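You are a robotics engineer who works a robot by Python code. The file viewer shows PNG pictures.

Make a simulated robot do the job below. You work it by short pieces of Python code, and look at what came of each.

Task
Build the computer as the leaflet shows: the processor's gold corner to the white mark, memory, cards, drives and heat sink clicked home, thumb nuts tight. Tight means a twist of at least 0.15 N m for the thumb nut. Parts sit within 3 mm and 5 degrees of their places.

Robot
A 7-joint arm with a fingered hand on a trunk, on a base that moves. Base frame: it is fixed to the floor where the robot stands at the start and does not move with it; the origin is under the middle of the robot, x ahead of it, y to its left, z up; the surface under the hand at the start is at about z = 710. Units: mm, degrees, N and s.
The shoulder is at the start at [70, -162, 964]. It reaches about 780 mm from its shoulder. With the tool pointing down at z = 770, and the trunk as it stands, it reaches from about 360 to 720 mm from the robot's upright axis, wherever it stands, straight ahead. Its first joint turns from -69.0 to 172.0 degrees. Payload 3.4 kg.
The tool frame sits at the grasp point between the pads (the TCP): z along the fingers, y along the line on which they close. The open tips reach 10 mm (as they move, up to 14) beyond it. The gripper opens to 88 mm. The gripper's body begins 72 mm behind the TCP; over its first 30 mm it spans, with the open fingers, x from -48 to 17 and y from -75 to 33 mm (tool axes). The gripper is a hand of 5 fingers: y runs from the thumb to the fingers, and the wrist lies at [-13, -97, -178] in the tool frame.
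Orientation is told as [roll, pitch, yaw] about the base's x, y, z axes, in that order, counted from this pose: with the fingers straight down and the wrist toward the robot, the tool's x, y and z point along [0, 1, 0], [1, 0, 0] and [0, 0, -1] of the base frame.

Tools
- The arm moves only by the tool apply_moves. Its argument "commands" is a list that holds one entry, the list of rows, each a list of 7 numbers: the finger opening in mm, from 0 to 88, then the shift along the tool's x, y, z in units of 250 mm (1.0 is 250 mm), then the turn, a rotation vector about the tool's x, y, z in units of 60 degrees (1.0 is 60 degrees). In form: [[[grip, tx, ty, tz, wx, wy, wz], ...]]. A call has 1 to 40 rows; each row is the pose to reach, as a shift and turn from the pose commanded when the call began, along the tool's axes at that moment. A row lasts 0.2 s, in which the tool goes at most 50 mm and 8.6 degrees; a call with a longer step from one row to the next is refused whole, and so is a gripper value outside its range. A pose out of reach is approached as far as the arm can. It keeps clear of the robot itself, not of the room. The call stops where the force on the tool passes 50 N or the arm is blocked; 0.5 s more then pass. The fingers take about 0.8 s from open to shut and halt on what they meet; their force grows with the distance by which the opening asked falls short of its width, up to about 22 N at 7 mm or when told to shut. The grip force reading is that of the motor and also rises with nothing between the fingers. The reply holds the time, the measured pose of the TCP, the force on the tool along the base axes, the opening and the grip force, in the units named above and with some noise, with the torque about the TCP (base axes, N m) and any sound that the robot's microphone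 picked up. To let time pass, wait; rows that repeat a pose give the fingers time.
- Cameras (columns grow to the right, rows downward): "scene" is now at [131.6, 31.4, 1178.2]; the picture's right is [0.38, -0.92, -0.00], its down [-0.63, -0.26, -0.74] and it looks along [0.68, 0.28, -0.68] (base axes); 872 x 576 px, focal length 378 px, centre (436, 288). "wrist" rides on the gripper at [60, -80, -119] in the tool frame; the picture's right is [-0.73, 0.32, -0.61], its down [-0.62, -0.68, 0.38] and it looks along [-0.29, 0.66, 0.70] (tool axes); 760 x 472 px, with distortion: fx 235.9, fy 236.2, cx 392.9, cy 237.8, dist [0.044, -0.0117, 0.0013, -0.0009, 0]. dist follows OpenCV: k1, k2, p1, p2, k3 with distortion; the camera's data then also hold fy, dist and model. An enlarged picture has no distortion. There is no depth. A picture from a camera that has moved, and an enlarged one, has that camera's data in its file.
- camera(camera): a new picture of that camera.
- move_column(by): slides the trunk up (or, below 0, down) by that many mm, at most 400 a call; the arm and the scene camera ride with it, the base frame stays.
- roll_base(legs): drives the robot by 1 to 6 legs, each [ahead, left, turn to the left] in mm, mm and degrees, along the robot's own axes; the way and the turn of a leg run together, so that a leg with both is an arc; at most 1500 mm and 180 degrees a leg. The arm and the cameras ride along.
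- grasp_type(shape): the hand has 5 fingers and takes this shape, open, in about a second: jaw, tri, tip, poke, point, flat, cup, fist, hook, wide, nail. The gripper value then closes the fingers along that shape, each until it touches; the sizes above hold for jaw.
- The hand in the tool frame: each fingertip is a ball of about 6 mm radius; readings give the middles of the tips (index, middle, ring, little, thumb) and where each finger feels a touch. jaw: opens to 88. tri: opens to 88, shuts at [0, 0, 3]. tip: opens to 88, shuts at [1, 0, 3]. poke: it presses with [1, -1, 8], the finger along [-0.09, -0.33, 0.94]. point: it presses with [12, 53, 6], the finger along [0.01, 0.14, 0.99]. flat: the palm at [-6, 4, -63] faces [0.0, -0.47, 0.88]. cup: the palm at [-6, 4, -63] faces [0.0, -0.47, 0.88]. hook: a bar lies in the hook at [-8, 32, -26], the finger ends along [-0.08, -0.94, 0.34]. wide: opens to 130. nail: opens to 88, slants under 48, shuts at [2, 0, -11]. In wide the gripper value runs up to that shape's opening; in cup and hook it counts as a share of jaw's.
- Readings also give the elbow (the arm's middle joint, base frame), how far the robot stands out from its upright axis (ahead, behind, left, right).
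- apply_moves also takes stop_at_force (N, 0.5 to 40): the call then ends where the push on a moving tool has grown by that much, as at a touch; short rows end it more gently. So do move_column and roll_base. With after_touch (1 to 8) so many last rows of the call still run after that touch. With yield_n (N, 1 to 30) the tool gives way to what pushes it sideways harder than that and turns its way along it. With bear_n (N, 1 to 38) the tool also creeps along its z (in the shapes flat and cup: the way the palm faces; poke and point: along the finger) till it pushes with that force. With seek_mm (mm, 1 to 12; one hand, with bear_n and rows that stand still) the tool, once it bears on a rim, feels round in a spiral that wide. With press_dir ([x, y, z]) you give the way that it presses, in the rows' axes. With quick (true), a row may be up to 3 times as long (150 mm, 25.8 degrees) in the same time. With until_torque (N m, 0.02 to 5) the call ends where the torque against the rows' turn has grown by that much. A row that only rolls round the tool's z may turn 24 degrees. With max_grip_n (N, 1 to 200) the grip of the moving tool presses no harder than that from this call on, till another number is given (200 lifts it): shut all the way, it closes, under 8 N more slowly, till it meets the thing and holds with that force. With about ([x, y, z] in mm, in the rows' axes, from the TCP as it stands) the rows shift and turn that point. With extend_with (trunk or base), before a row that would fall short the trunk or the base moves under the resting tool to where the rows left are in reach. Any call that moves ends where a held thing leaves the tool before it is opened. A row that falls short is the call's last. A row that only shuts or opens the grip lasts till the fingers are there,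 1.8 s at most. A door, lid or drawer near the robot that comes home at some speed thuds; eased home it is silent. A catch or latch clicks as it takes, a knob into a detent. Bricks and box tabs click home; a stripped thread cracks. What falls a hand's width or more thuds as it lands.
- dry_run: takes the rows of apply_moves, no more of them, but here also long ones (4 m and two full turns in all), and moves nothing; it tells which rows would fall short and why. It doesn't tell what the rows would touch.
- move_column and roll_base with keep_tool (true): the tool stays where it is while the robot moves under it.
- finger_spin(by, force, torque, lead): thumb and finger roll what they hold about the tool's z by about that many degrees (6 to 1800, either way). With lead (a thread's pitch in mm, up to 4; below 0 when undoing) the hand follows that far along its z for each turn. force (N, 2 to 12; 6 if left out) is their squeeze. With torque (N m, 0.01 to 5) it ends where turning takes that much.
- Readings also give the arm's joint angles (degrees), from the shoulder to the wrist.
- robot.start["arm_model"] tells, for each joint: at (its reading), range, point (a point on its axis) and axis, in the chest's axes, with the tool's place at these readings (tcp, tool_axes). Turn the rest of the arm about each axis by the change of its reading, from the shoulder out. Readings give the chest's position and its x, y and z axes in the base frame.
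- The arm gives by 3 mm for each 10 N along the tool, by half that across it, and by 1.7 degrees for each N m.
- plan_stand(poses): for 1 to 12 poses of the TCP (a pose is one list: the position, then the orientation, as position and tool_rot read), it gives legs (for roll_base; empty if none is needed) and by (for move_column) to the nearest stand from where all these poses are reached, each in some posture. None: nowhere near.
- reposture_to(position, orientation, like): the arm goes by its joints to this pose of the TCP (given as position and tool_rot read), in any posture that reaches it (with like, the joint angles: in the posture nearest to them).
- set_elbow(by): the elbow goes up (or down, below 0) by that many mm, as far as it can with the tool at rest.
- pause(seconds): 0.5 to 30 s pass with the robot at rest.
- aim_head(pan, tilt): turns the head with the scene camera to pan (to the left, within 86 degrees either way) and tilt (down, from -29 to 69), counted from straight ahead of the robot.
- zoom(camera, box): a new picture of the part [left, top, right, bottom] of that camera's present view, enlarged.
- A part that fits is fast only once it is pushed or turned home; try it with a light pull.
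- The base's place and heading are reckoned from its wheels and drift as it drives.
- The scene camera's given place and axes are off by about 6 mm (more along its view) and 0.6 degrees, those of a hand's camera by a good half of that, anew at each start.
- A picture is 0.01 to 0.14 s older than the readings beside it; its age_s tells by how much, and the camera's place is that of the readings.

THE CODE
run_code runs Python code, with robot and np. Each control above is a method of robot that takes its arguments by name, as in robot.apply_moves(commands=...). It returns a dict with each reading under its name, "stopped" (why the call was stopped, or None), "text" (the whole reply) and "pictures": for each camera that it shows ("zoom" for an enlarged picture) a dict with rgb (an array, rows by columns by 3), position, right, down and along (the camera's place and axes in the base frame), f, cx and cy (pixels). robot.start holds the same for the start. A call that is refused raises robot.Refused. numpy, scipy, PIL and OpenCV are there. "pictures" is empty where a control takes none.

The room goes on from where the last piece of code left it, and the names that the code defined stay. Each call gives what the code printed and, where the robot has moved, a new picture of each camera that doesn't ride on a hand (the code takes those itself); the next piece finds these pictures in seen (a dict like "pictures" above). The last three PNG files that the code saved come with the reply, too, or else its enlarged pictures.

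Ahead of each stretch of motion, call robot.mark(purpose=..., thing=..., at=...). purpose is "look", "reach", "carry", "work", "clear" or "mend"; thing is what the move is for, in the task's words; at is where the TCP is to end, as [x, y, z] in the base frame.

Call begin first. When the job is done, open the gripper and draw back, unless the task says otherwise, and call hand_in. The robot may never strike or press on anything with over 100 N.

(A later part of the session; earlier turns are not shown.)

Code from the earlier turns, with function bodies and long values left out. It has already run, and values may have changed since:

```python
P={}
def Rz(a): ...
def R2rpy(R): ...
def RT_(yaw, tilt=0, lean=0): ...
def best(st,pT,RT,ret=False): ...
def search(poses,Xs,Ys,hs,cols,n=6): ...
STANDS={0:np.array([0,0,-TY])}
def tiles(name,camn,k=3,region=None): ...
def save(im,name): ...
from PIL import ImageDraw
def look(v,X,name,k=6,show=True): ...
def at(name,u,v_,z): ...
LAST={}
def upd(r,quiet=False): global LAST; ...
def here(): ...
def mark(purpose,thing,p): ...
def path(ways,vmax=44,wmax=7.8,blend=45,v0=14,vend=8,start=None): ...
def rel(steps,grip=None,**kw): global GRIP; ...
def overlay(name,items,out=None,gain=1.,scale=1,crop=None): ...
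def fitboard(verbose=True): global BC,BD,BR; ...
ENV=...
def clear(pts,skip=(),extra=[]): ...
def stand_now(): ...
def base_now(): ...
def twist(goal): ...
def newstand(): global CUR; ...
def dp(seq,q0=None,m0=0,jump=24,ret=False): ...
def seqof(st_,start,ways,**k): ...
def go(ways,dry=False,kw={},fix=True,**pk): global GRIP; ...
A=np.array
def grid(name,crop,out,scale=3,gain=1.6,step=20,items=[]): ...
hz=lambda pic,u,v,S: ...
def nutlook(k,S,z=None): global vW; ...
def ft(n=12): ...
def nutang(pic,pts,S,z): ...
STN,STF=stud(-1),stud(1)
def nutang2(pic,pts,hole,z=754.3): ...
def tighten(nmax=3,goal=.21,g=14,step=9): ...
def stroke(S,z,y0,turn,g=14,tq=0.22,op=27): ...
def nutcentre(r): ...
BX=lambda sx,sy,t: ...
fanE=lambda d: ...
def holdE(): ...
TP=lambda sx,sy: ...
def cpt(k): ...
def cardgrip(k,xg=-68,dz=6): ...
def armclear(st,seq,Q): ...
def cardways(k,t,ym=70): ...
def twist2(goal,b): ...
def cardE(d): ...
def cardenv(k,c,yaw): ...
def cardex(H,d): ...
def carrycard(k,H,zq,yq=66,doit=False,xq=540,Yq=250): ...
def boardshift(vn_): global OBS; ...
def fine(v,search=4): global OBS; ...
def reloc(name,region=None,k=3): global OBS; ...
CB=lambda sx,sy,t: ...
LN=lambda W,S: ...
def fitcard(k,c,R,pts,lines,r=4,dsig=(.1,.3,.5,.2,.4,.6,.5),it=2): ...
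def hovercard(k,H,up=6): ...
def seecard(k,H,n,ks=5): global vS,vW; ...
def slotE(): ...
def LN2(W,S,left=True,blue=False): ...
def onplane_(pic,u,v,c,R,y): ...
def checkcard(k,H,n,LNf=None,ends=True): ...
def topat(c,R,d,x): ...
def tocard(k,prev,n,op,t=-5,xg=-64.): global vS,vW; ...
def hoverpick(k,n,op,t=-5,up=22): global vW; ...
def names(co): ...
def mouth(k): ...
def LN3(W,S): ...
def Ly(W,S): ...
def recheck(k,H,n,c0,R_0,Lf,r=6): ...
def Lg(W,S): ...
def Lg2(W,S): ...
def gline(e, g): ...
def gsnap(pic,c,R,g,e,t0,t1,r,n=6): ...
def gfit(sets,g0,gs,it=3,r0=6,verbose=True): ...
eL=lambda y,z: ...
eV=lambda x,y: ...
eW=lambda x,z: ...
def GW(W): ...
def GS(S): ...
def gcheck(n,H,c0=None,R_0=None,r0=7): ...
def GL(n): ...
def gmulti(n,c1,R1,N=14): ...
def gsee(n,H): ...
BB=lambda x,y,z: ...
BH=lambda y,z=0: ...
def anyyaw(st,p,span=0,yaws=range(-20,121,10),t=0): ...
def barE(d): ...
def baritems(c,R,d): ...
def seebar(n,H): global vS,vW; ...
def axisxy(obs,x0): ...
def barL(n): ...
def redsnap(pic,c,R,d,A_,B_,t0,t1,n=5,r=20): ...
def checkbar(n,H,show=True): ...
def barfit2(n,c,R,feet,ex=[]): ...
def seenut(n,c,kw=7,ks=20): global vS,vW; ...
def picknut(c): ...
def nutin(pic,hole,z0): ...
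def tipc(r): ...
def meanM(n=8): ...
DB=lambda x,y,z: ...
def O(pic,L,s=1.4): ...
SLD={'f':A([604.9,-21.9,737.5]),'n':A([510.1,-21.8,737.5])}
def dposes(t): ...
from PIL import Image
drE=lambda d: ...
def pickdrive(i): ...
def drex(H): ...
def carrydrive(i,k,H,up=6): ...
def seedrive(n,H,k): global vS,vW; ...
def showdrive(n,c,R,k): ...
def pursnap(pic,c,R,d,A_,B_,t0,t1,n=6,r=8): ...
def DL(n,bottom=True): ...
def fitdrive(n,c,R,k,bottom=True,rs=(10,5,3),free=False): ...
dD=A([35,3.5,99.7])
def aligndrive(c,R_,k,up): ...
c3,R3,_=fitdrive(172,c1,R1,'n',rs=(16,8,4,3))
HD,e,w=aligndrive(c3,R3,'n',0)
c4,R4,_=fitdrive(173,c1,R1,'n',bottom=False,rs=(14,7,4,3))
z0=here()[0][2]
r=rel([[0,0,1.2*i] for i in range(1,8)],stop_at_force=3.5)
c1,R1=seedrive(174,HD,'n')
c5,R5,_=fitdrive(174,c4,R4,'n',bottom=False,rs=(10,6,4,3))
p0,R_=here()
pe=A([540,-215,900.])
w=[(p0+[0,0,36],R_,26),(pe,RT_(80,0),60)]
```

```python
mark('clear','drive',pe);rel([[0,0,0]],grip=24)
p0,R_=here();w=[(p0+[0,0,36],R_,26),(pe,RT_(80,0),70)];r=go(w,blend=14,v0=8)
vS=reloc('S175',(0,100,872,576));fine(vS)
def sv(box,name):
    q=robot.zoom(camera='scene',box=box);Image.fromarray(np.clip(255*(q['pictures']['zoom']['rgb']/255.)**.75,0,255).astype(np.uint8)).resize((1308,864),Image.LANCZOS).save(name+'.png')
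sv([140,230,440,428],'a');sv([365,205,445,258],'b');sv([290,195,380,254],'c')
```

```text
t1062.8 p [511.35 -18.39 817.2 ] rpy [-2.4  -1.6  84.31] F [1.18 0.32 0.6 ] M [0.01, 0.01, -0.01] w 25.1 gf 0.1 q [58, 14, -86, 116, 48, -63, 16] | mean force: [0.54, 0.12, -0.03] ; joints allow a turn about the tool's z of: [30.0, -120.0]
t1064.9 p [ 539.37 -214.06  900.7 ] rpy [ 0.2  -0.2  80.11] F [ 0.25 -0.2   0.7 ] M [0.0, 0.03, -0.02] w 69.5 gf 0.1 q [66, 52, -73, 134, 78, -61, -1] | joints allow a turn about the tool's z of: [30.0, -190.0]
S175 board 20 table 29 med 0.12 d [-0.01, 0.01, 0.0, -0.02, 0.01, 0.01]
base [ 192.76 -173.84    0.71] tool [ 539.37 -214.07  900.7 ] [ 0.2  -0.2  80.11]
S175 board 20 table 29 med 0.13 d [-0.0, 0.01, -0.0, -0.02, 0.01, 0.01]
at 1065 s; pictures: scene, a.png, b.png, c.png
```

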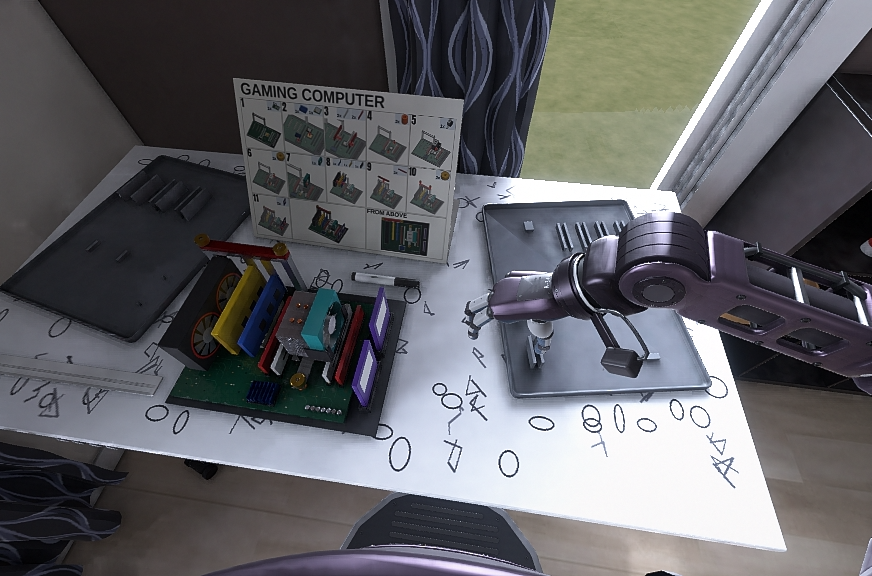

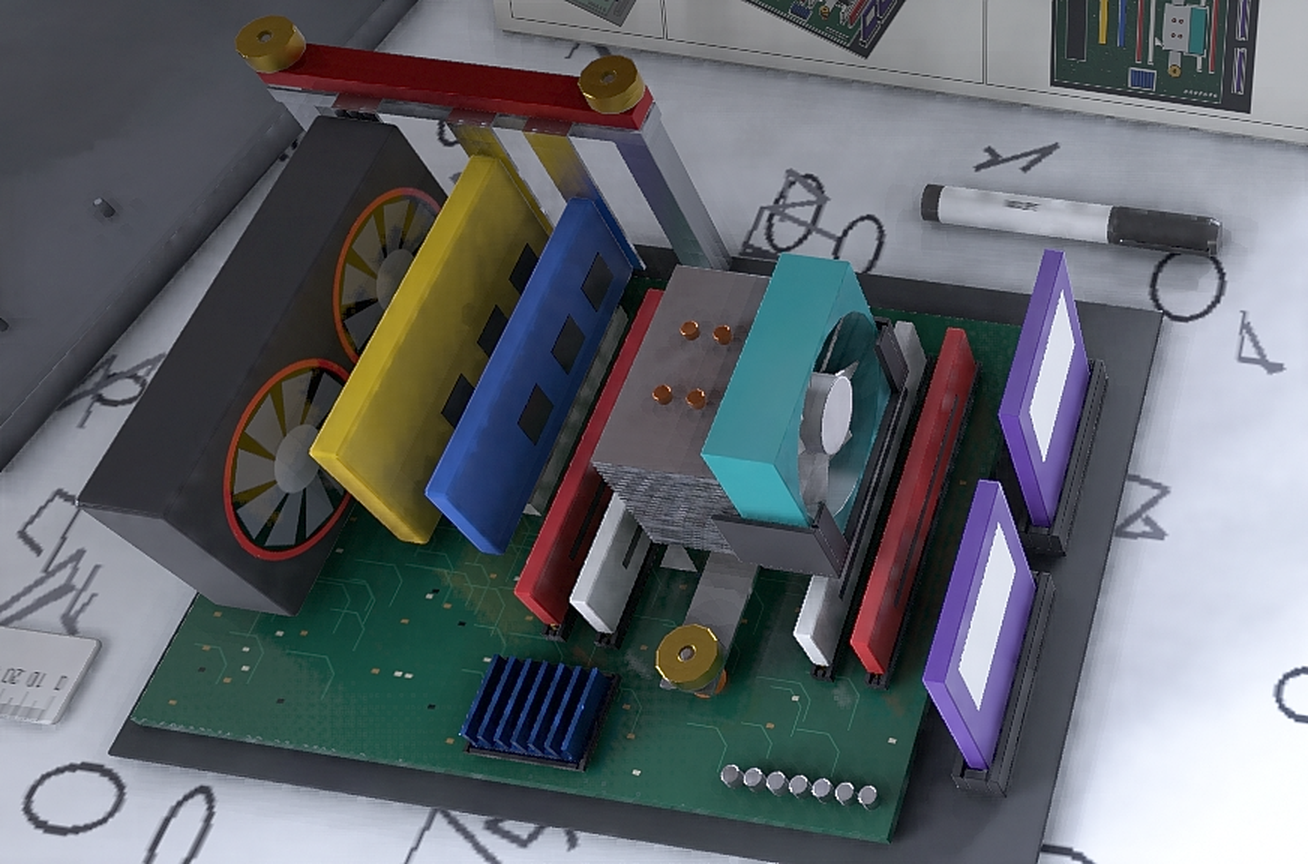

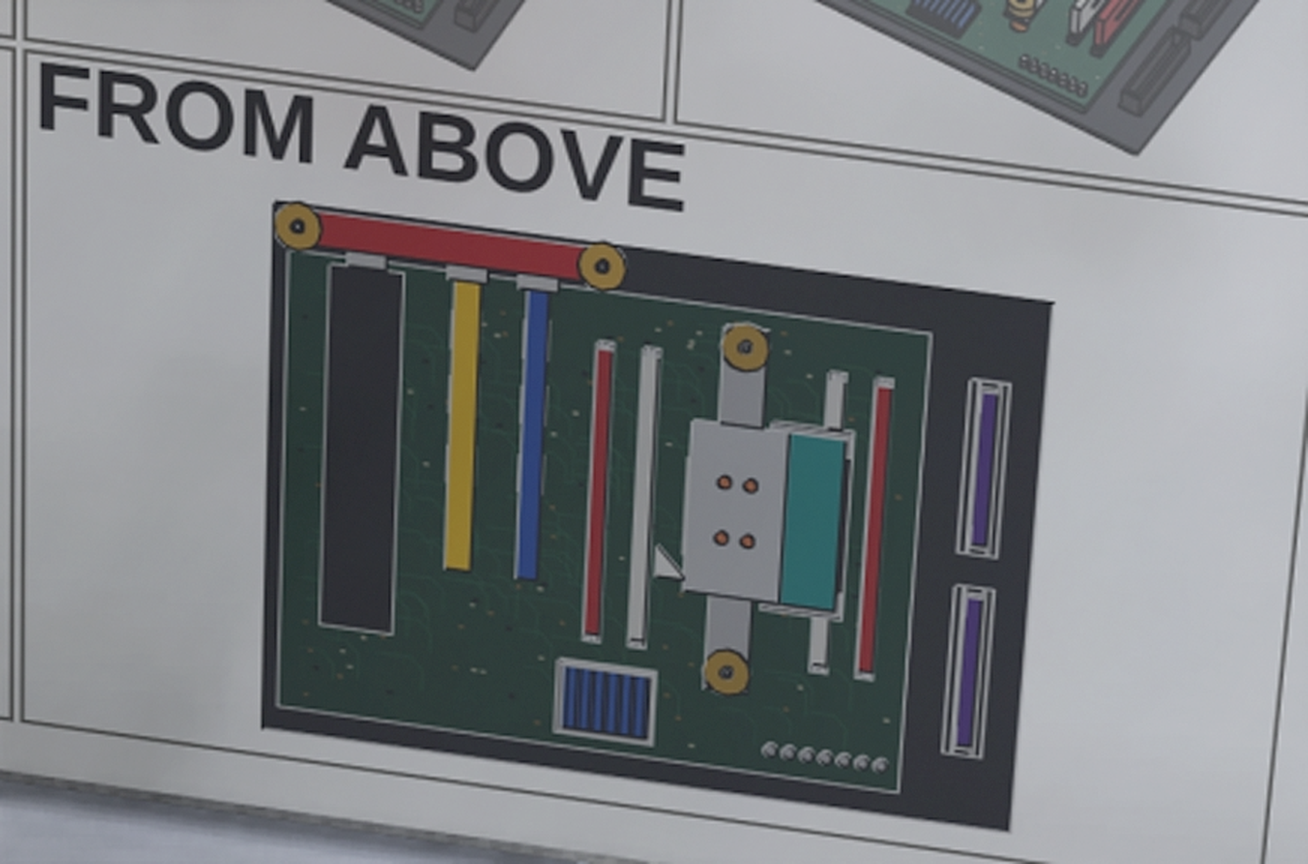

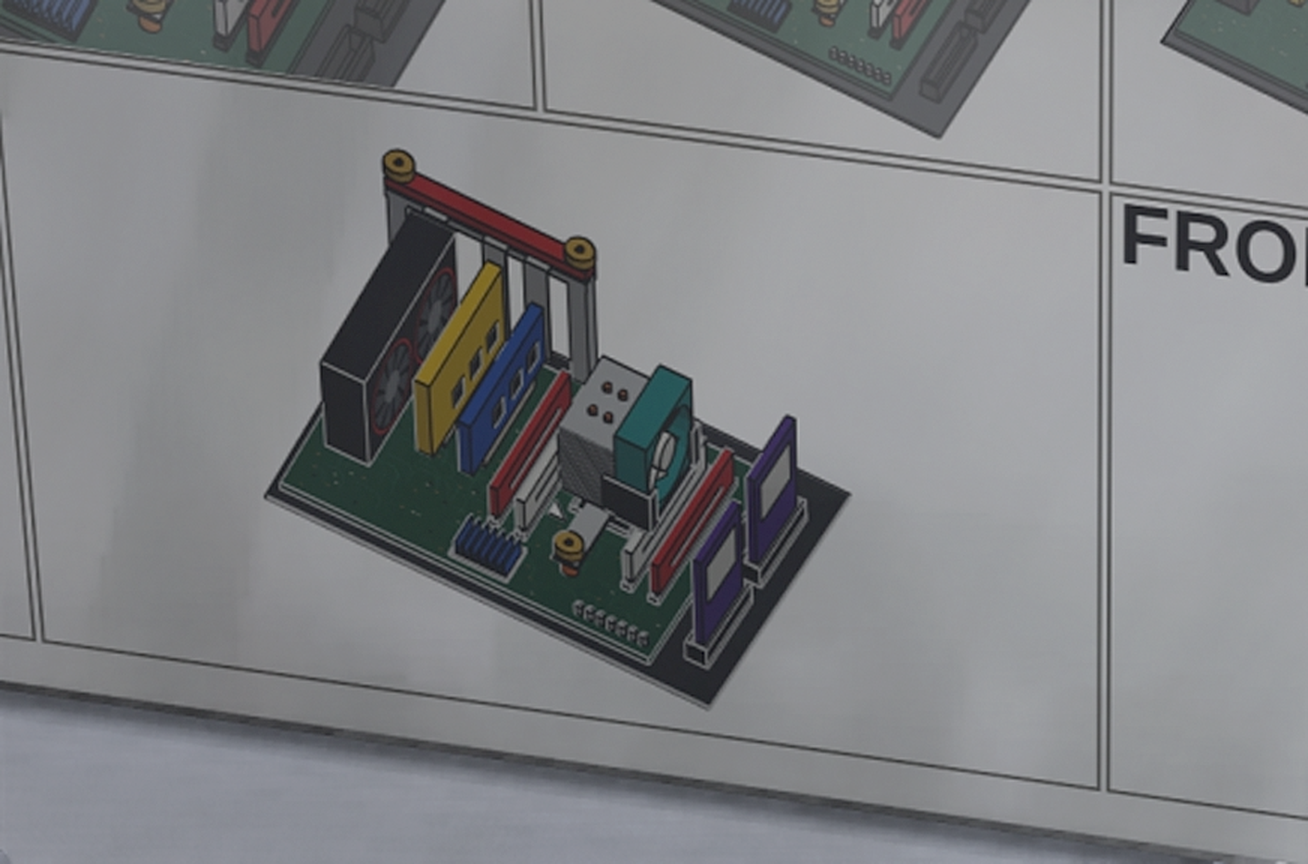

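```python
print('STF',STF, 'STN' in globals() and STN)
print(here()[0],R2rpy(here()[1]),stand_now())
st=stand_now()
for yaw in range(30,150,10):
    R=RT_(yaw)
    print(yaw,np.round(best(st,A([646.3,88.1,754.3]),R),1),clear([(A([646.3,88.1,754.3]),R)]))
import os
print(sorted([f for f in os.listdir('.') if f[0]=='W' and f[1:3].isdigit() and 78<=int(''.join(c for c in f[1:4] if c.isdigit()))<=99]))
print(os.getcwd())
```

```text
STF [646.29  88.11 754.98] [493.89  88.48 754.98]
[ 539.37 -214.07  900.7 ] [ 0.2  -0.2  80.11] (np.float64(190.1332675117652), np.float64(-173.75507569219258), np.float64(0.71236063448222), np.float64(162.9000000000001))
30 8.2 {'fan': (-31, 2), 'cooler': (-20, 6), 'holder': (-11, 6), 'd1': (40, 2), 's3': (20, 12), 'bar': (33, 8), 'nutR': (34, 8), 's4': (38, 7), 'rail': (31, 8), 'postR': (31, 8), 's2': (31, 11)}
40 10.3 {'fan': (-25, 2), 'd1': (36, 2), 'cooler': (-14, 6), 'holder': (-11, 6), 'rail': (28, 8), 's3': (16, 12), 'postR': (27, 8), 'bar': (30, 8), 'nutR': (31, 8), 's4': (34, 7), 's2': (28, 11)}
50 11.7 {'d1': (33, 2), 'fan': (-19, 2), 'cooler': (-7, 2), 'holder': (-10, 6), 'rail': (25, 8), 's3': (14, 12), 'postR': (24, 8), 'bar': (27, 8), 'nutR': (29, 8), 's4': (30, 7), 's1': (40, 9), 's2': (24, 11)}
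60 12.4 {'d1': (31, 1), 'fan': (-13, 2), 'cooler': (-2, 2), 'holder': (-7, 6), 'rail': (23, 8), 's3': (12, 12), 'postR': (22, 8), 'bar': (26, 8), 'nutR': (27, 8), 's4': (27, 7), 's1': (36, 9), 's2': (21, 11)}
70 12.1 {'d1': (30, 1), 'fan': (-6, 2), 'cooler': (4, 2), 'holder': (-1, 6), 'rail': (23, 8), 's3': (10, 12), 'postR': (22, 8), 'bar': (25, 8), 'nutR': (26, 8), 's4': (26, 7), 's2': (18, 11), 's1': (33, 9)}
80 10.8 {'d1': (30, 1), 'fan': (1, 2), 'cooler': (9, 2), 'holder': (6, 6), 'rail': (23, 8), 's3': (10, 12), 'postR': (20, 10), 'bar': (25, 8), 'nutR': (27, 8), 's4': (25, 7), 's2': (16, 11), 's1': (31, 9)}
90 8.1 {'d1': (33, 1), 'fan': (8, 2), 'cooler': (14, 2), 'holder': (13, 6), 'rail': (20, 15), 's3': (11, 12), 'postR': (19, 10), 'bar': (22, 15), 'nutR': (24, 15), 's4': (25, 7), 's2': (14, 11), 's1': (30, 9)}
100 3.2 {'d1': (33, 4), 'fan': (14, 2), 'cooler': (15, 3), 'holder': (17, 3), 'rail': (15, 15), 'postR': (15, 15), 'bar': (18, 15), 'nutR': (21, 15), 's3': (14, 12), 's4': (28, 7), 's2': (13, 11), 's1': (30, 10)}
110 -50 {'fan': (19, 2), 'cooler': (12, 8), 'holder': (18, 3), 'rail': (12, 15), 'postR': (11, 15), 'bar': (15, 15), 'nutR': (18, 15), 'd1': (32, 4), 's3': (17, 12), 's4': (32, 7), 's2': (13, 11), 's1': (29, 10), 'kb': (37, 15)}
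120 -50 {'fan': (21, 3), 'cooler': (8, 8), 'holder': (18, 3), 'nutR': (17, 15), 'rail': (11, 15), 'postR': (10, 15), 'bar': (14, 15), 'd1': (32, 4), 's3': (20, 12), 's4': (36, 7), 's2': (14, 11), 's1': (29, 10), 'kb': (35, 15)}
130 -50 {'rail': (13, 15), 'fan': (22, 3), 'cooler': (4, 8), 'holder': (19, 3), 'postR': (12, 15), 'bar': (16, 15), 'nutR': (17, 3), 'd1': (34, 4), 's3': (24, 12), 's2': (16, 11), 's1': (30, 10), 'kb': (34, 15)}
140 -50 {'rail': (17, 15), 'fan': (22, 3), 'cooler': (1, 8), 'postR': (15, 13), 'bar': (17, 3), 'nutR': (15, 3), 's2': (18, 11), 'holder': (18, 8), 's3': (28, 12), 's1': (32, 10), 'kb': (35, 15)}
[]
/workdir/runs/start0
at 1065 s; pictures: none, as the robot has not moved
```

```python
for k,v in list(STANDS.items())[-3:]: print(k,v)
NF=A([646.3,88.1,754.4])
poses=[(NF,RT_(128)),(NF,RT_(105)),(NF,RT_(82)),(NF+[0,0,150],RT_(125))]
res=search(poses,[170,190],[-174,-120,-60,0,60,120],[0,15,30],[100,163],n=14)
from PIL import Image
for n in ['W97a','W98a','W96a']:
    if n in P: print(n,P[n]['rgb'].shape)
print([k for k in P if k[0]=='W' and k[1:3].isdigit() and k[3:4] in ('a','b','') and 78<=int(k[1:3])<=99])
```

```text
14 [  5.77  -6.08 -20.16]
15 [  5.63  -6.05 -20.16]
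16 [  8.68  -5.59 -19.69]
(np.float64(30.03127427962587), (190, -120, 30, 163), array([35., 44., 46., 30.]))
(np.float64(28.682891619463447), (190, -60, 30, 163), array([35., 46., 41., 29.]))
(np.float64(28.311652557146402), (190, -174, 30, 163), array([31., 45., 46., 28.]))
(np.float64(28.13720625808884), (190, 0, 30, 163), array([35., 43., 36., 28.]))
(np.float64(27.680071461914082), (170, -60, 30, 163), array([32., 45., 46., 28.]))
(np.float64(27.337431997439182), (170, -120, 30, 163), array([31., 43., 48., 27.]))
(np.float64(26.27897500232057), (170, 0, 30, 163), array([33., 43., 40., 26.]))
(np.float64(26.263036283029038), (190, 0, 15, 163), array([31., 42., 46., 26.]))
(np.float64(25.928896221881445), (190, -60, 30, 100), array([32., 42., 34., 26.]))
(np.float64(25.73398363239867), (190, -60, 15, 163), array([29., 41., 46., 26.]))
(np.float64(25.31679867256358), (170, -174, 30, 163), array([27., 44., 46., 25.]))
(np.float64(25.243821830013175), (190, -120, 15, 163), array([27., 38., 41., 25.]))
(np.float64(25.007126036517867), (190, -120, 30, 100), array([33., 42., 42., 25.]))
(np.float64(24.95462377422271), (190, -174, 30, 100), array([29., 41., 43., 25.]))
W97a (473, 760, 3)
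W98a (473, 760, 3)
W96a (473, 760, 3)
['W78a', 'W81a', 'W82a', 'W83a', 'W84a', 'W85a', 'W85b', 'W86a', 'W87a', 'W88b', 'W89a', 'W90a', 'W91a', 'W92a', 'W93a', 'W94a', 'W95a', 'W96a', 'W97a', 'W98a']
at 1065 s; pictures: none, as the robot has not moved
```

```python
ims=[]
for n in ['W81a','W83a','W85a','W86a','W90a','W92a','W94a','W96a','W98a']:
    im=Image.fromarray(np.clip(255*(P[n]['rgb']/255.)**(1/1.5),0,255).astype(np.uint8)).resize((506,315));ImageDraw.Draw(im).text((5,5),n,fill='yellow');ims.append(np.array(im))
save(np.vstack([np.hstack(ims[i:i+3]) for i in (0,3,6)]),'old_nuts')
```

```text
at 1065 s; pictures: old_nuts.png
```

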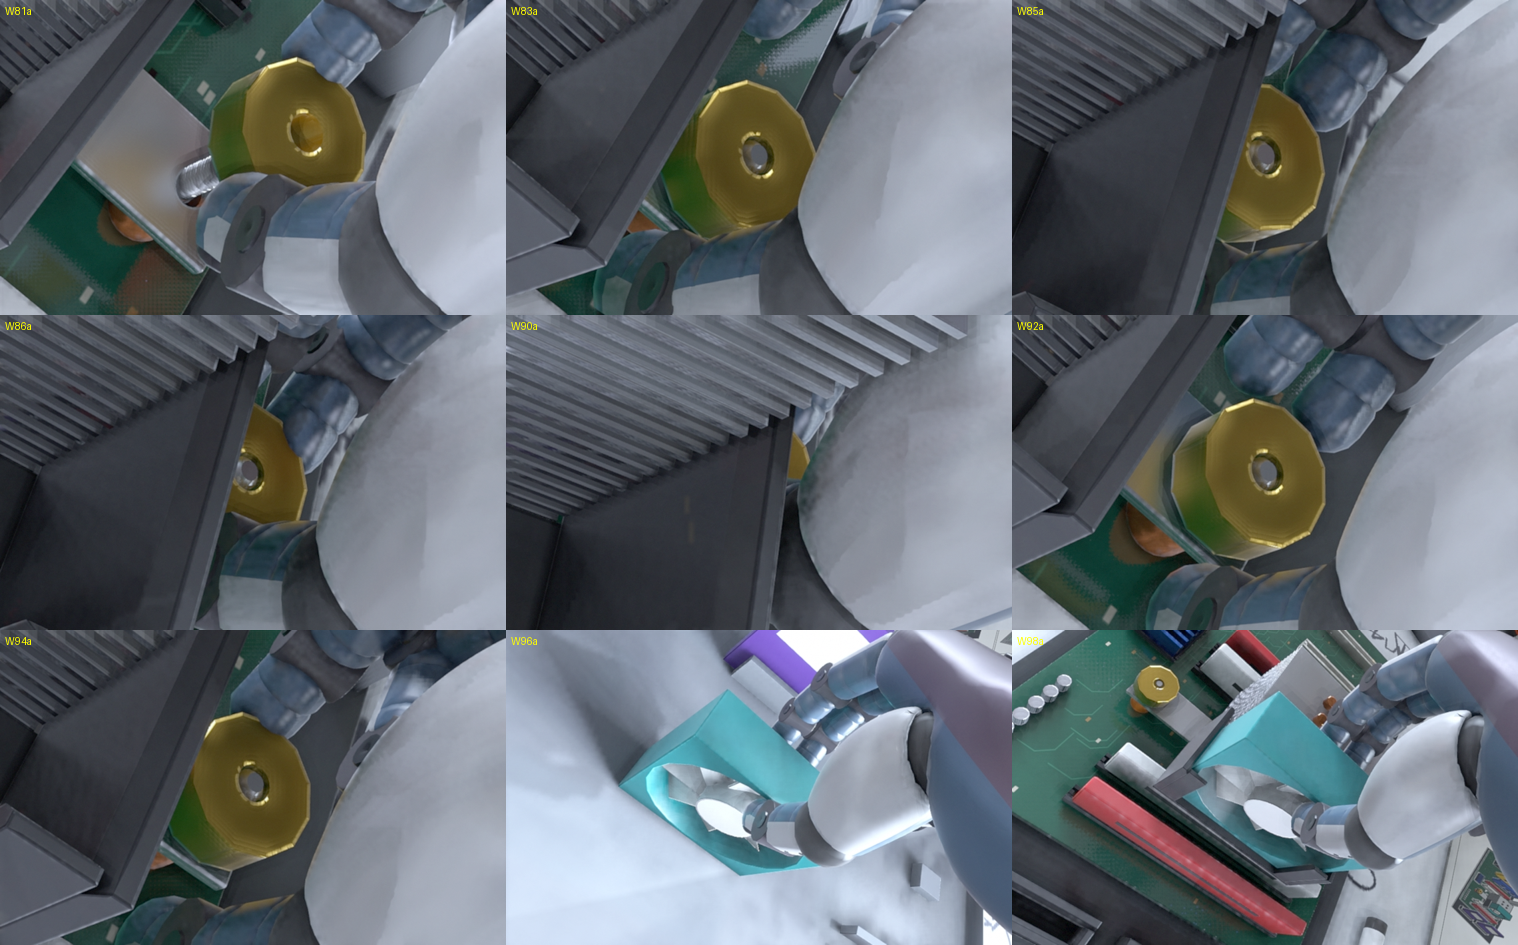

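```python
for n in ['BS','GS_','PS','XB','QS','legs']:
    v=globals().get(n);print(n,str(v)[:300])
# candidate stands
for goal in [(190,-174,22),(185,-140,24),(180,-150,25),(175,-120,25)]:
    b=base_now();p,R=here();Rd=Rz(goal[2]-b[2]);p2=Rd@(p-[b[0],b[1],0])+[goal[0],goal[1],0];R2=Rd@R
    st=(goal[0]-2.5,goal[1]-1,goal[2],163)
    ways=[(NF+[0,0,135],RT_(122),34),(NF+[0,0,20],RT_(122),34),(NF,RT_(122),34),(NF,RT_(80),34),(NF+[0,0,140],RT_(95),34)]
    print(goal,p2,R2rpy(R2),dp(seqof(st,(p2,R2),ways),A(LAST['joint angles'])))
save(seen['scene']['rgb'],'now')
```

```text
BS (55, 346, 55)
GS_ (185, -175, 0)
PS (205, 345, 58, 177)
XB 660.5
QS (110, 290, 20, 177)
legs [[82.9420101035511, 224.47110480386968, 21.420970643216872], [171.80437103175657, 169.84051148312943, 22.0]]
(190, -174, 22) [527.56 -85.64 900.7 ] [  0.2  -0.2 101.4] 9.95725484127261
(185, -140, 24) [519.28 -39.91 900.7 ] [  0.2  -0.2 103.4] 9.964134556614566
(180, -150, 25) [512.48 -44.09 900.7 ] [  0.2  -0.2 104.4] 9.959105729716214
(175, -120, 25) [507.48 -14.09 900.7 ] [  0.2  -0.2 104.4] 9.969705446739887
at 1065 s; pictures: now.png
```

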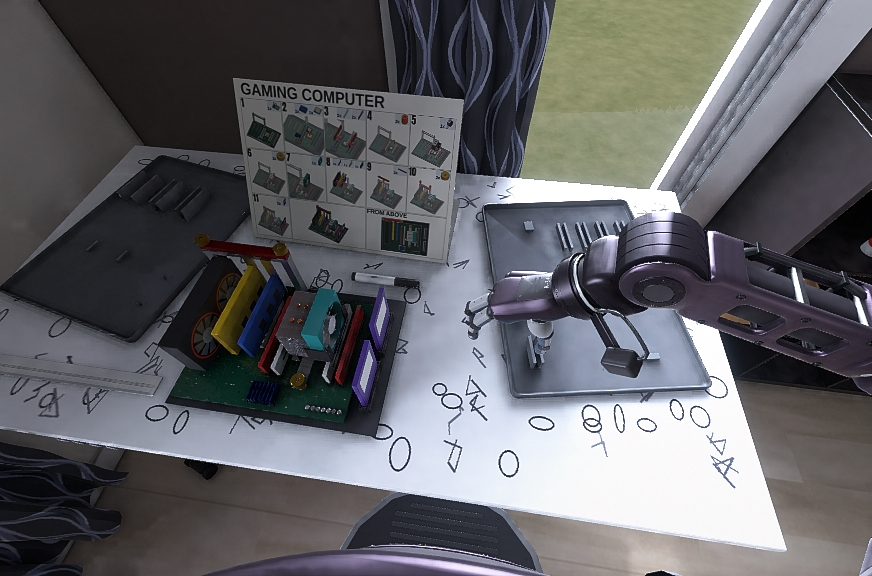

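```python
mark('reach','thumb nut',NF+[0,0,135])
r=robot.roll_base(legs=[twist((185,-140,24))]);newstand();upd(r);vS=reloc('S176',(0,150,872,576))
print(BC,R2rpy(BR) if False else '')
```

```text
t1066.5 p [519.49 -36.91 901.4 ] rpy [  0.2   -0.1  103.81] F [-0.4  -0.81 -0.3 ] M [0.0, 0.01, 0.02] w 69.5 gf 0.1 q [66, 52, -73, 134, 79, -61, -1] | 
S176 board 25 table 24 med 0.21 d [0.0, 0.03, 0.04, -0.02, 0.02, -0.0]
base [ 180.82 -139.8    24.15] tool [519.62 -37.86 901.4 ] [  0.2   -0.1  103.55]
[570.1   88.14 725.79]
at 1067 s; pictures: scene, 3713_zoom.png, 3714_zoom.png, 3715_zoom.png
```

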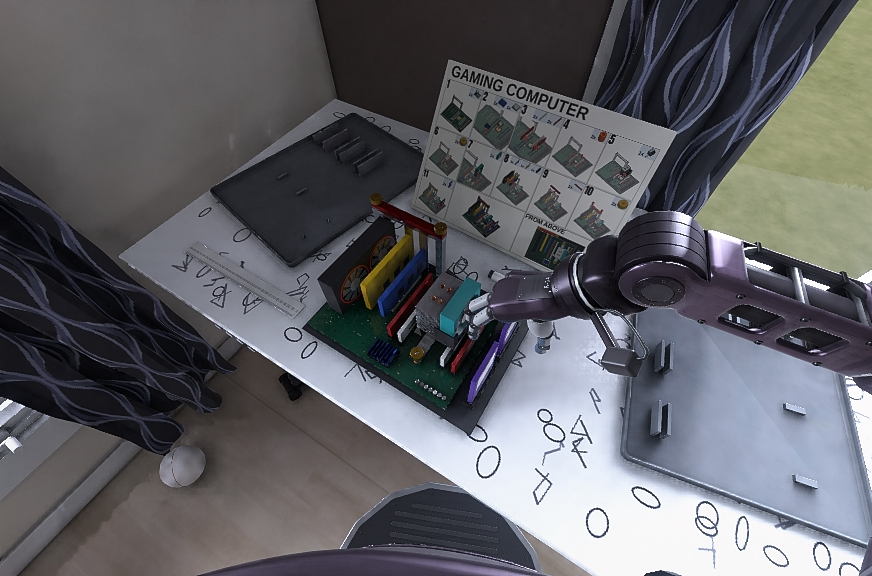

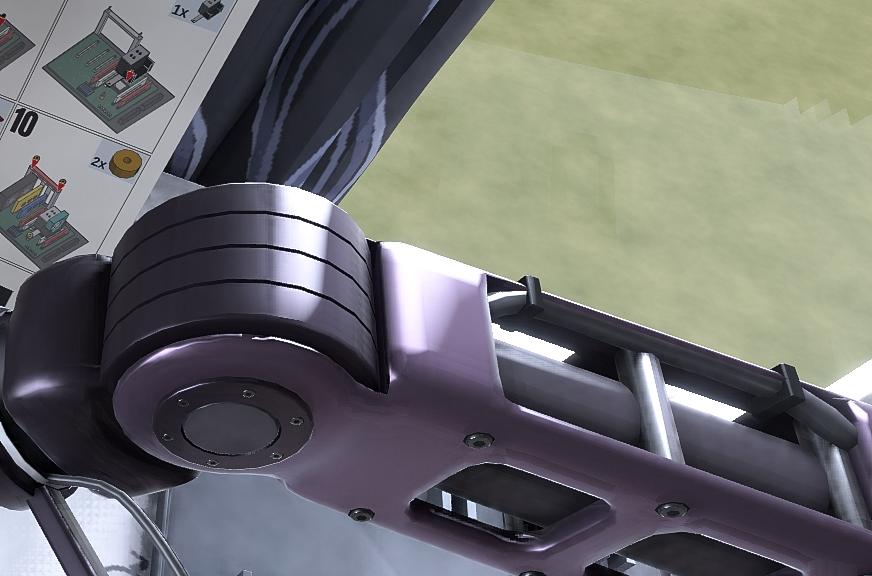

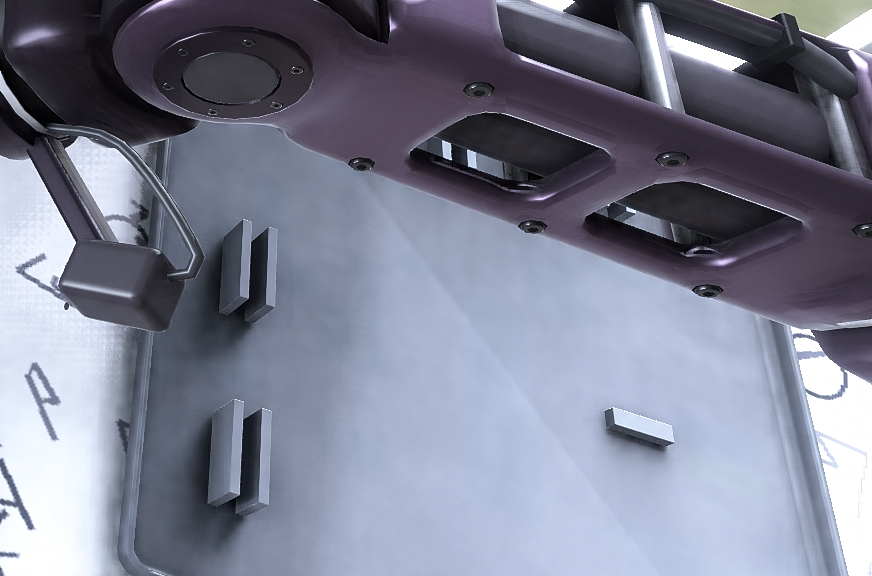

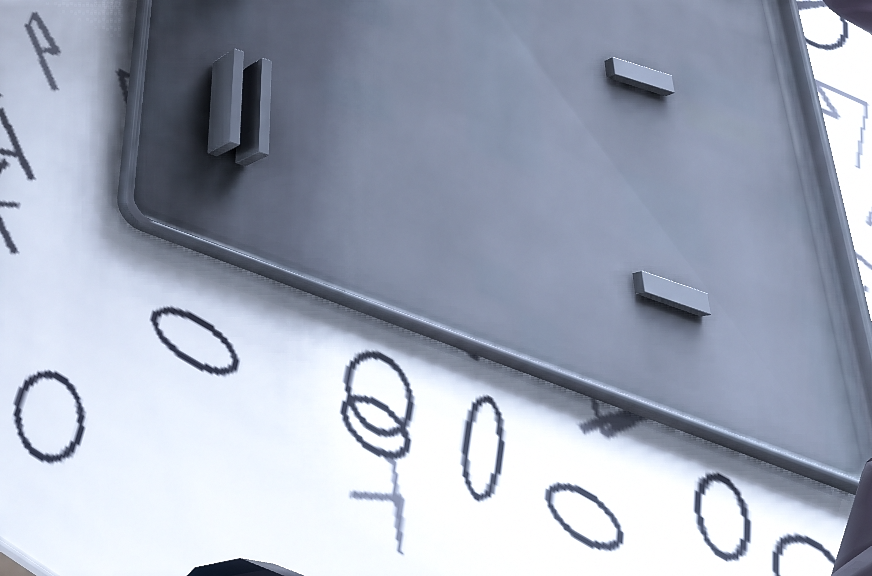

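```python
Y0=124
ways=[(NF+[2,-4,140],RT_(Y0),34),(NF+[0,0,20],RT_(Y0),32)]
pts=path(ways,blend=35)
cl_=clear(pts);print(cl_)
st=stand_now();sq=seqof(st,here(),ways+[(NF,RT_(Y0),32),(NF,RT_(84),32)]);m_,Q_=dp(sq,A(LAST['joint angles']),ret=True);print(m_,armclear(st,sq,Q_))
if min(v[0] for v in cl_.values())>=4:
    mark('reach','thumb nut',NF)
    r=go(ways,blend=35);print(r['fingertips'],r.get('touch'))
    vW=tiles('W177','wrist',3,(0,0,760,472));fine(vW);look(vW,NF,'W177a',6,False)
    circ=[([11*np.cos(a),11*np.sin(a),0],[11*np.cos(a+.3),11*np.sin(a+.3),0]) for a in np.arange(0,6.28,.3)]+[([-1,0,0],[1,0,0]),([0,-1,0],[0,1,0])]
    overlay('W177a',[(A([646.3,88.1,754.8]),np.eye(3),circ)],'W177o',1.5,2)
    save(vW['pics'][0]['rgb'],'W177f')
```

```text
{'cooler': (6, 8), 'postR': (11, 15), 'nutR': (6, 15), 'fan': (21, 3), 'bar': (9, 15), 'rail': (11, 15), 'holder': (29, 3), 's2': (24, 11), 's3': (30, 12), 'kb': (34, 15)}
10.097022305878086 48
t1069.3 p [646.86  87.34 773.9 ] rpy [  0.3    0.1  123.75] F [ 0.41 -0.04 -0.3 ] M [-0.02, -0.02, 0.01] w 29.8 gf 0.0 q [64, 19, -78, 65, 100, -64, -66] | joints allow a turn about the tool's z of: [100.0, -30.0]
[[7.8, 21.8, 4.5], [-6.7, 22.1, 4.4], [-21.1, -6.5, -45.5], [-30.3, -7.2, -51.7], [-0.5, -21.3, 2.9]] None
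W177 board 2 table 0 med 0.78 d [-0.14, 0.16, 0.16, -0.04, -0.0, -0.08]
at 1069 s; pictures: scene, W177o.png, W177f.png
```

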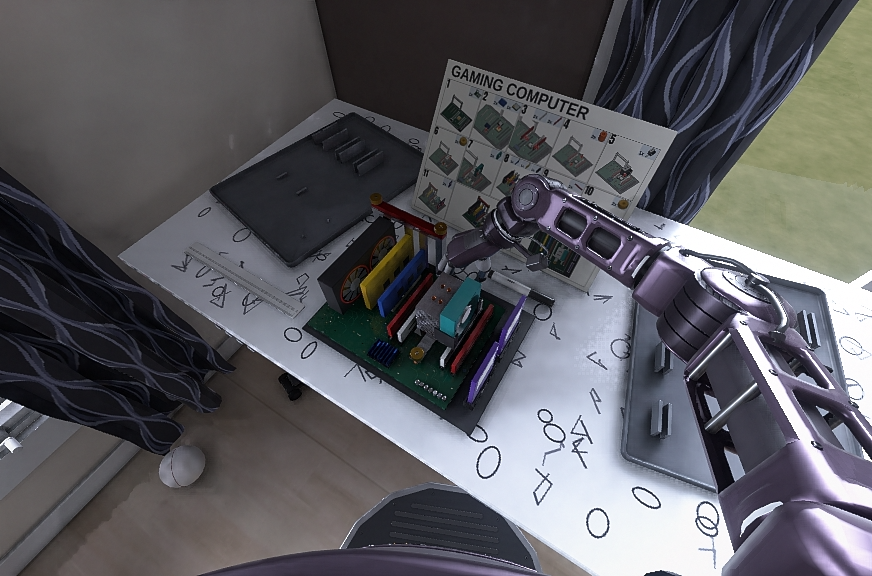

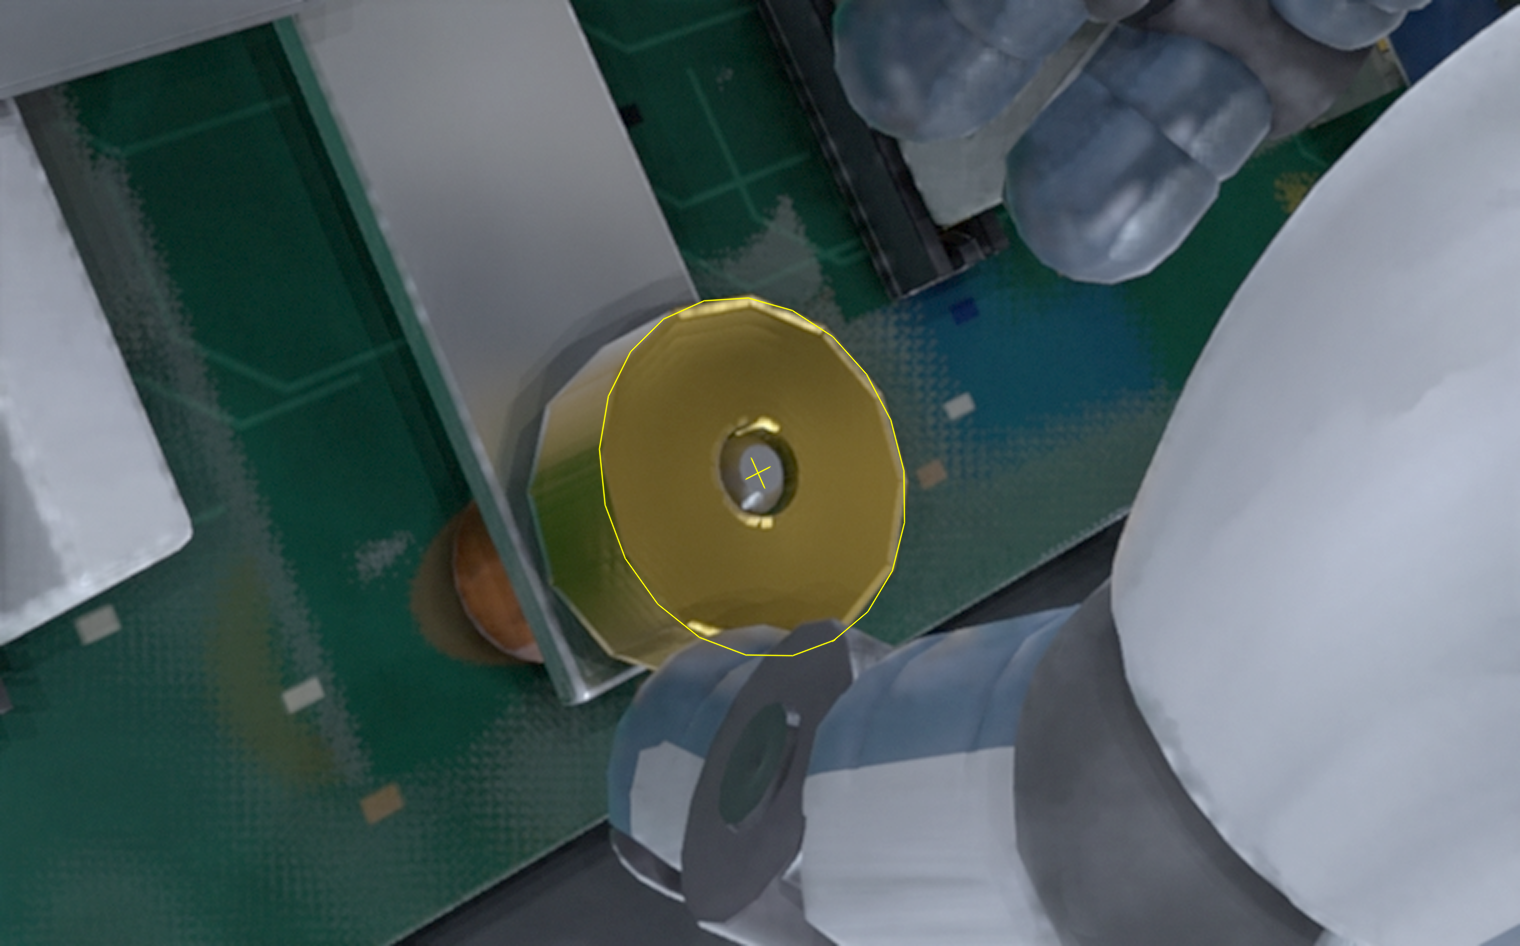

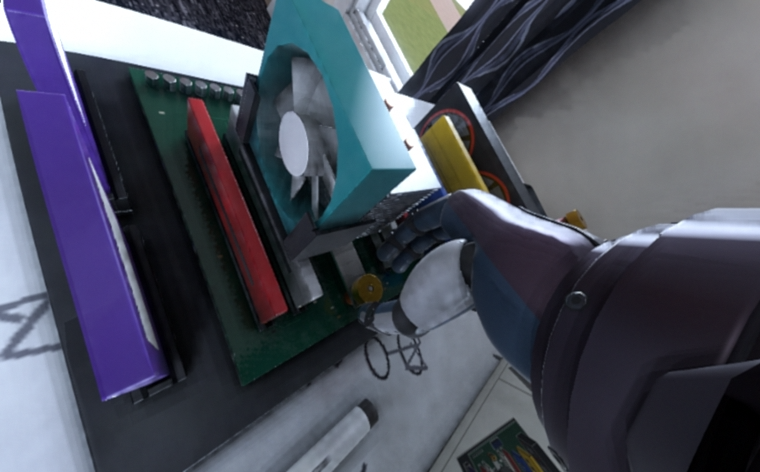

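```python
hole=at('W177a',758/2,472/2,754.8);print('hole',hole,'tipc',tipc(LAST))
print(nutang2('W177a',[(752/2,296/2),(824/2,330/2),(906/2,481/2),(893/2,568/2),(680/2,310/2)],(758/2,472/2),754.8))
tgt=A([hole[0],hole[1],754.3])
r=go([(tgt,RT_(Y0),30)],vmax=10,v0=8,vend=5,kw=dict(stop_at_force=4))
if not r['stopped']:
    r=rel([[0,0,0]],grip=0,max_grip_n=6.5);print(r['fingertips'],r.get('touch'),tipc(r))
    try: print(nutcentre(r))
    except Exception as e: print(e)
```

```text
hole [646.24  88.13 754.8 ] tipc [ 0.1  0.9 22.2]
(np.float64(3.9), array([3.3, 4. , 5.1, 5.1, 2.1]))
t1070.5 p [646.78  87.85 752.5 ] rpy [ -0.3    0.1  124.26] F [ 0.   0.  -0.5] M [0.0, 0.0, 0.01] w 28.8 gf 0.1 q [62, 18, -78, 62, 100, -62, -69] | joints allow a turn about the tool's z of: [100.0, -30.0]
t1071.6 p [646.69  87.88 752.6 ] rpy [ -0.3    0.1  124.26] F [ 0.15 -0.48  0.3 ] M [0.02, 0.05, 0.0] w 12.5 gf 4.3 q [62, 18, -78, 62, 100, -62, -69] | mean force: [-0.04, 0.18, 0.32] ; touch: [[4.6, 9.0, 3.6], [-4.8, 10.7, 3.8], -, -, [1.1, -11.0, 3.1]] ; joints allow a turn about the tool's z of: [100.0, -30.0]
[[7.3, 11.8, 3.6], [-6.2, 13.7, 3.6], [-21.2, -5.9, -49.4], [-31.5, -6.4, -53.6], [0.5, -14.6, 3.1]] [[4.6, 9.0, 3.6], [-4.8, 10.7, 3.8], None, None, [1.1, -11.0, 3.1]] [-1.3 -0.1 14.6]
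[-1.3  0. ]
at 1072 s; pictures: scene
```

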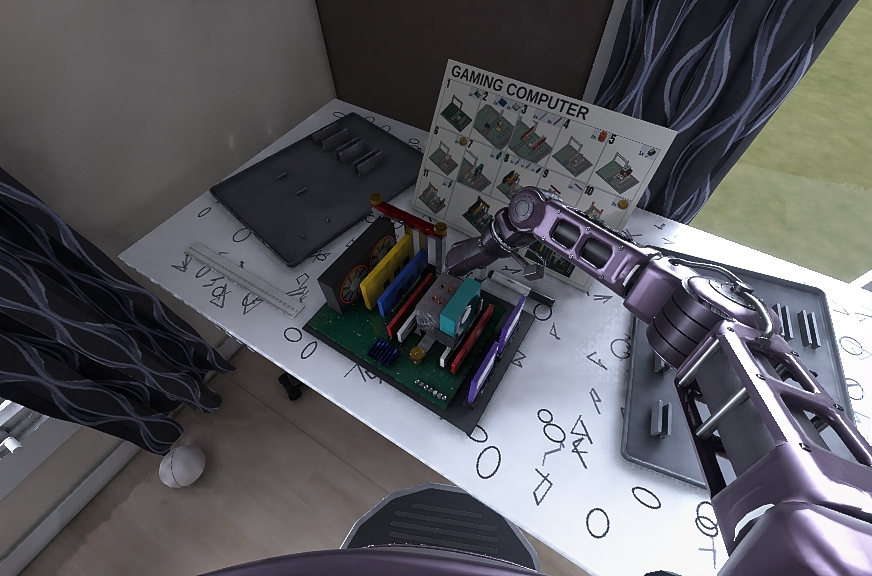

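```python
mark('work','thumb nut',tgt)
p,R=here();sh=R@A([-1.1,0,-0.6])
r=rel([sh,sh],grip=0,max_grip_n=16.5);print(r['fingertips'],r.get('touch'))
r=rel([[0,0,0,0,0,-a] for a in np.linspace(0,18,6)[1:]],until_torque=0.22,max_grip_n=16.5);print(r['fingertips'],r.get('touch'))
vW=tiles('W178','wrist',3,(250,200,500,380));look(vW,NF,'W178a',8,False);grid('W178a',(0,0,760,472),'W178g',2,1.5,40)
print(meanM(8))
```

```text
t1072.3 p [646.41  88.3  754.1 ] rpy [ -0.2    0.1  124.26] F [-1.11 -1.3   0.7 ] M [0.01, 0.02, 0.02] w 12.0 gf 11.2 q [62, 18, -78, 61, 100, -63, -69] | touch: [[5.0, 9.0, 2.3], [-4.8, 9.7, 4.7], -, -, [0.6, -10.2, 3.3]] ; joints allow a turn about the tool's z of: [180.0, -30.0]
[[8.2, 11.4, 2.4], [-6.6, 12.9, 4.8], [-20.7, -6.0, -53.0], [-29.8, -6.2, -58.1], [-0.6, -13.2, 2.9]] [[5.0, 9.0, 2.3], [-4.8, 9.7, 4.7], None, None, [0.6, -10.2, 3.3]]
t1074.0 p [643.47  86.92 753.5 ] rpy [  0.2   -0.3  106.36] F [-7.52 -3.44 -0.1 ] M [-0.05, 0.02, 0.09] w 10.9 gf 16.1 q [61, 23, -81, 73, 91, -50, -44] | touch: [[4.0, 7.9, 3.2], [-6.9, 10.0, 3.7], -, -, [0.8, -8.8, 2.0]] ; joints allow a turn about the tool's z of: [170.0, -50.0]
[[6.5, 8.8, 2.9], [-8.3, 13.7, 4.0], [-20.8, -4.3, -55.1], [-30.6, -4.5, -59.1], [2.0, -12.1, 2.3]] [[4.0, 7.9, 3.2], [-6.9, 10.0, 3.7], None, None, [0.8, -8.8, 2.0]]
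None
at 1074 s; pictures: scene, W178g.png
```

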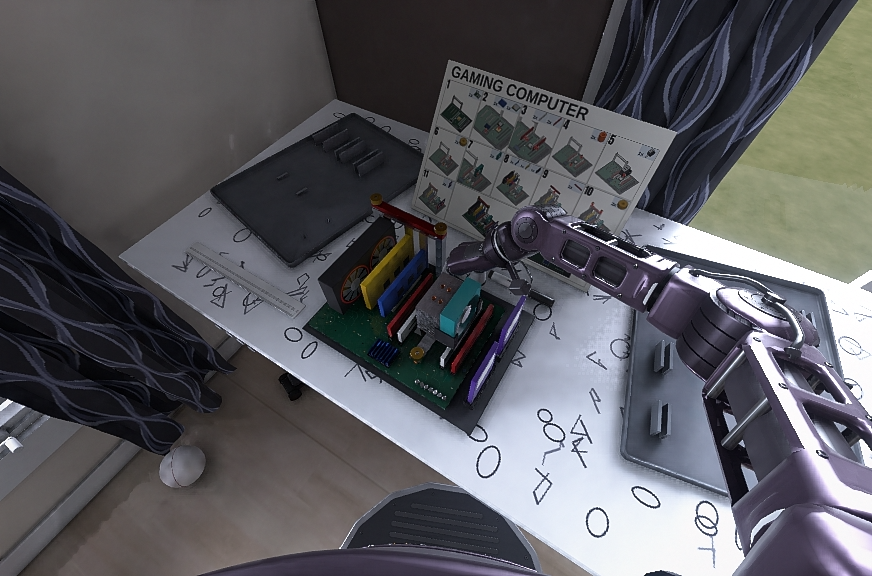

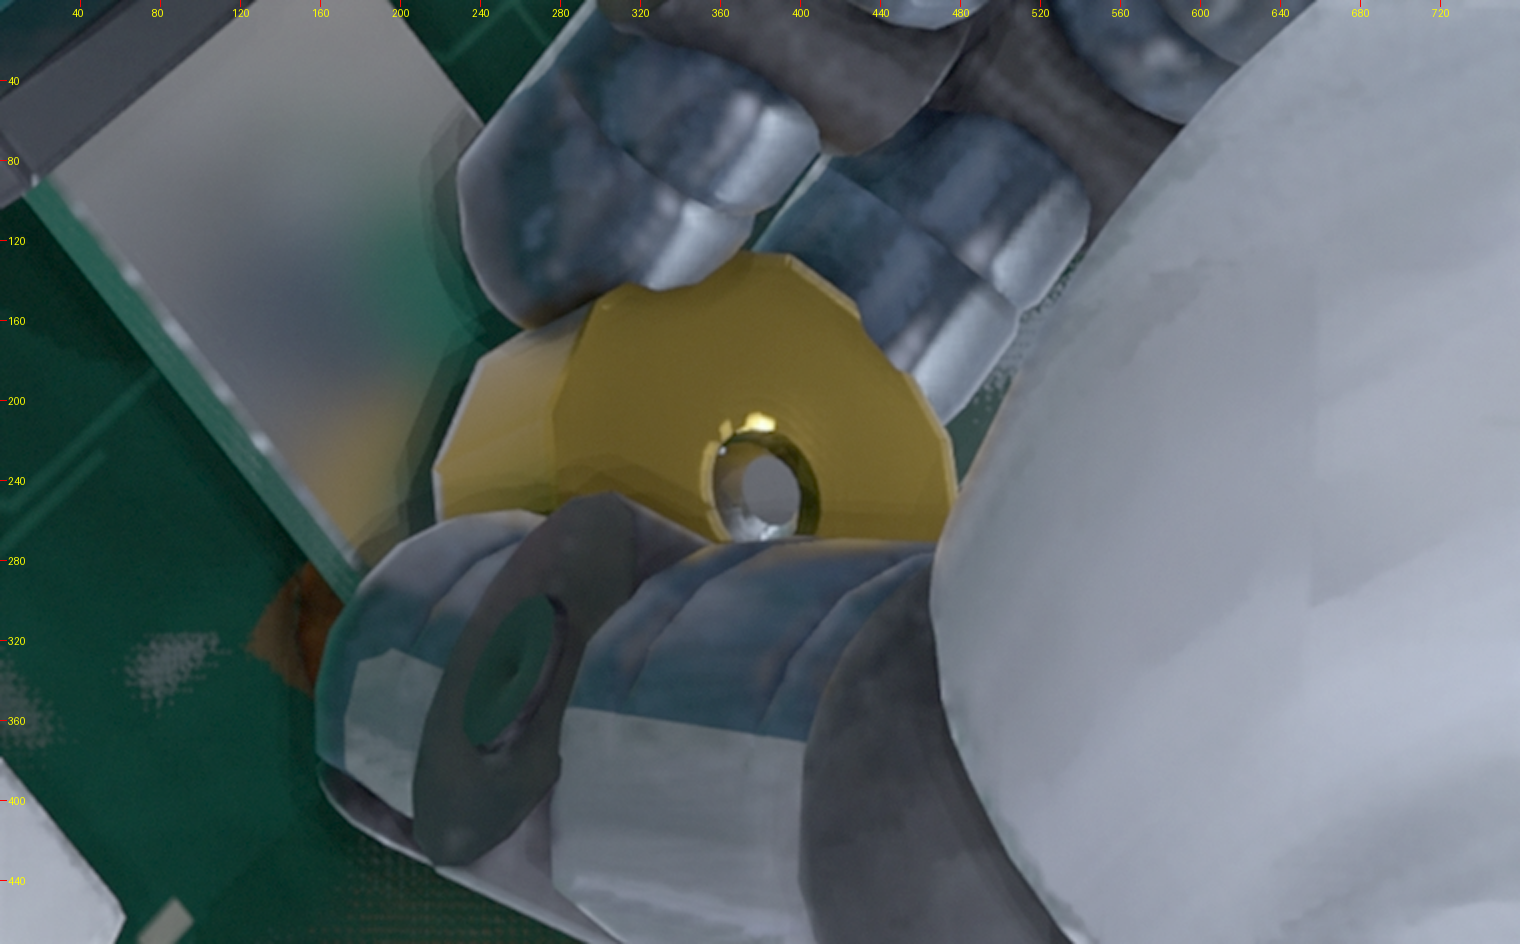

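```python
print(nutang2('W178a',[(394,127),(473,218),(276,207)],(380,243),754.8),at('W178a',380,243,754.8))
print(clear([(here()[0],RT_(y)) for y in (100,)]),clear([(here()[0],RT_(y)) for y in (92,)]))
r=rel([[0,0,0,0,0,-a] for a in np.linspace(0,8,4)[1:]],until_torque=0.2,max_grip_n=17.5);print(r['fingertips'],r.get('touch'))
vW=tiles('W179','wrist',3,(250,200,500,380));look(vW,NF,'W179a',8,False);grid('W179a',(0,0,760,472),'W179g',2,1.5,40)
```

```text
(np.float64(3.5), array([2.5, 3. , 5.1])) [646.45  87.66 754.8 ]
{'d1': (32, 4), 'fan': (11, 2), 'cooler': (12, 3), 'holder': (14, 3), 'rail': (17, 15), 's3': (11, 12), 'postR': (16, 15), 'bar': (20, 15), 'nutR': (22, 15), 's4': (25, 7), 's2': (13, 11), 's1': (30, 10)} {'d1': (32, 1), 'fan': (6, 2), 'cooler': (11, 3), 'holder': (12, 6), 'rail': (20, 15), 's3': (9, 12), 'postR': (19, 15), 'bar': (23, 15), 'nutR': (25, 15), 's4': (24, 7), 's2': (13, 11), 's1': (30, 9)}
t1074.8 p [641.66  87.79 753.7 ] rpy [ 0.2  -0.1  98.56] F [-9.97 -2.55  0.6 ] M [0.01, 0.04, 0.15] w 11.0 gf 17.3 q [61, 25, -83, 78, 83, -46, -30] | touch: [[4.6, 6.8, 3.2], [-6.5, 9.2, 4.0], -, -, [-0.7, -8.9, 1.5]] ; joints allow a turn about the tool's z of: [160.0, -50.0]
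[[6.8, 9.1, 2.9], [-8.3, 13.7, 4.0], [-20.8, -4.3, -55.1], [-30.6, -4.5, -59.1], [0.7, -13.2, 2.1]] [[4.6, 6.8, 3.2], [-6.5, 9.2, 4.0], None, None, [-0.7, -8.9, 1.5]]
at 1075 s; pictures: scene, W179g.png
```

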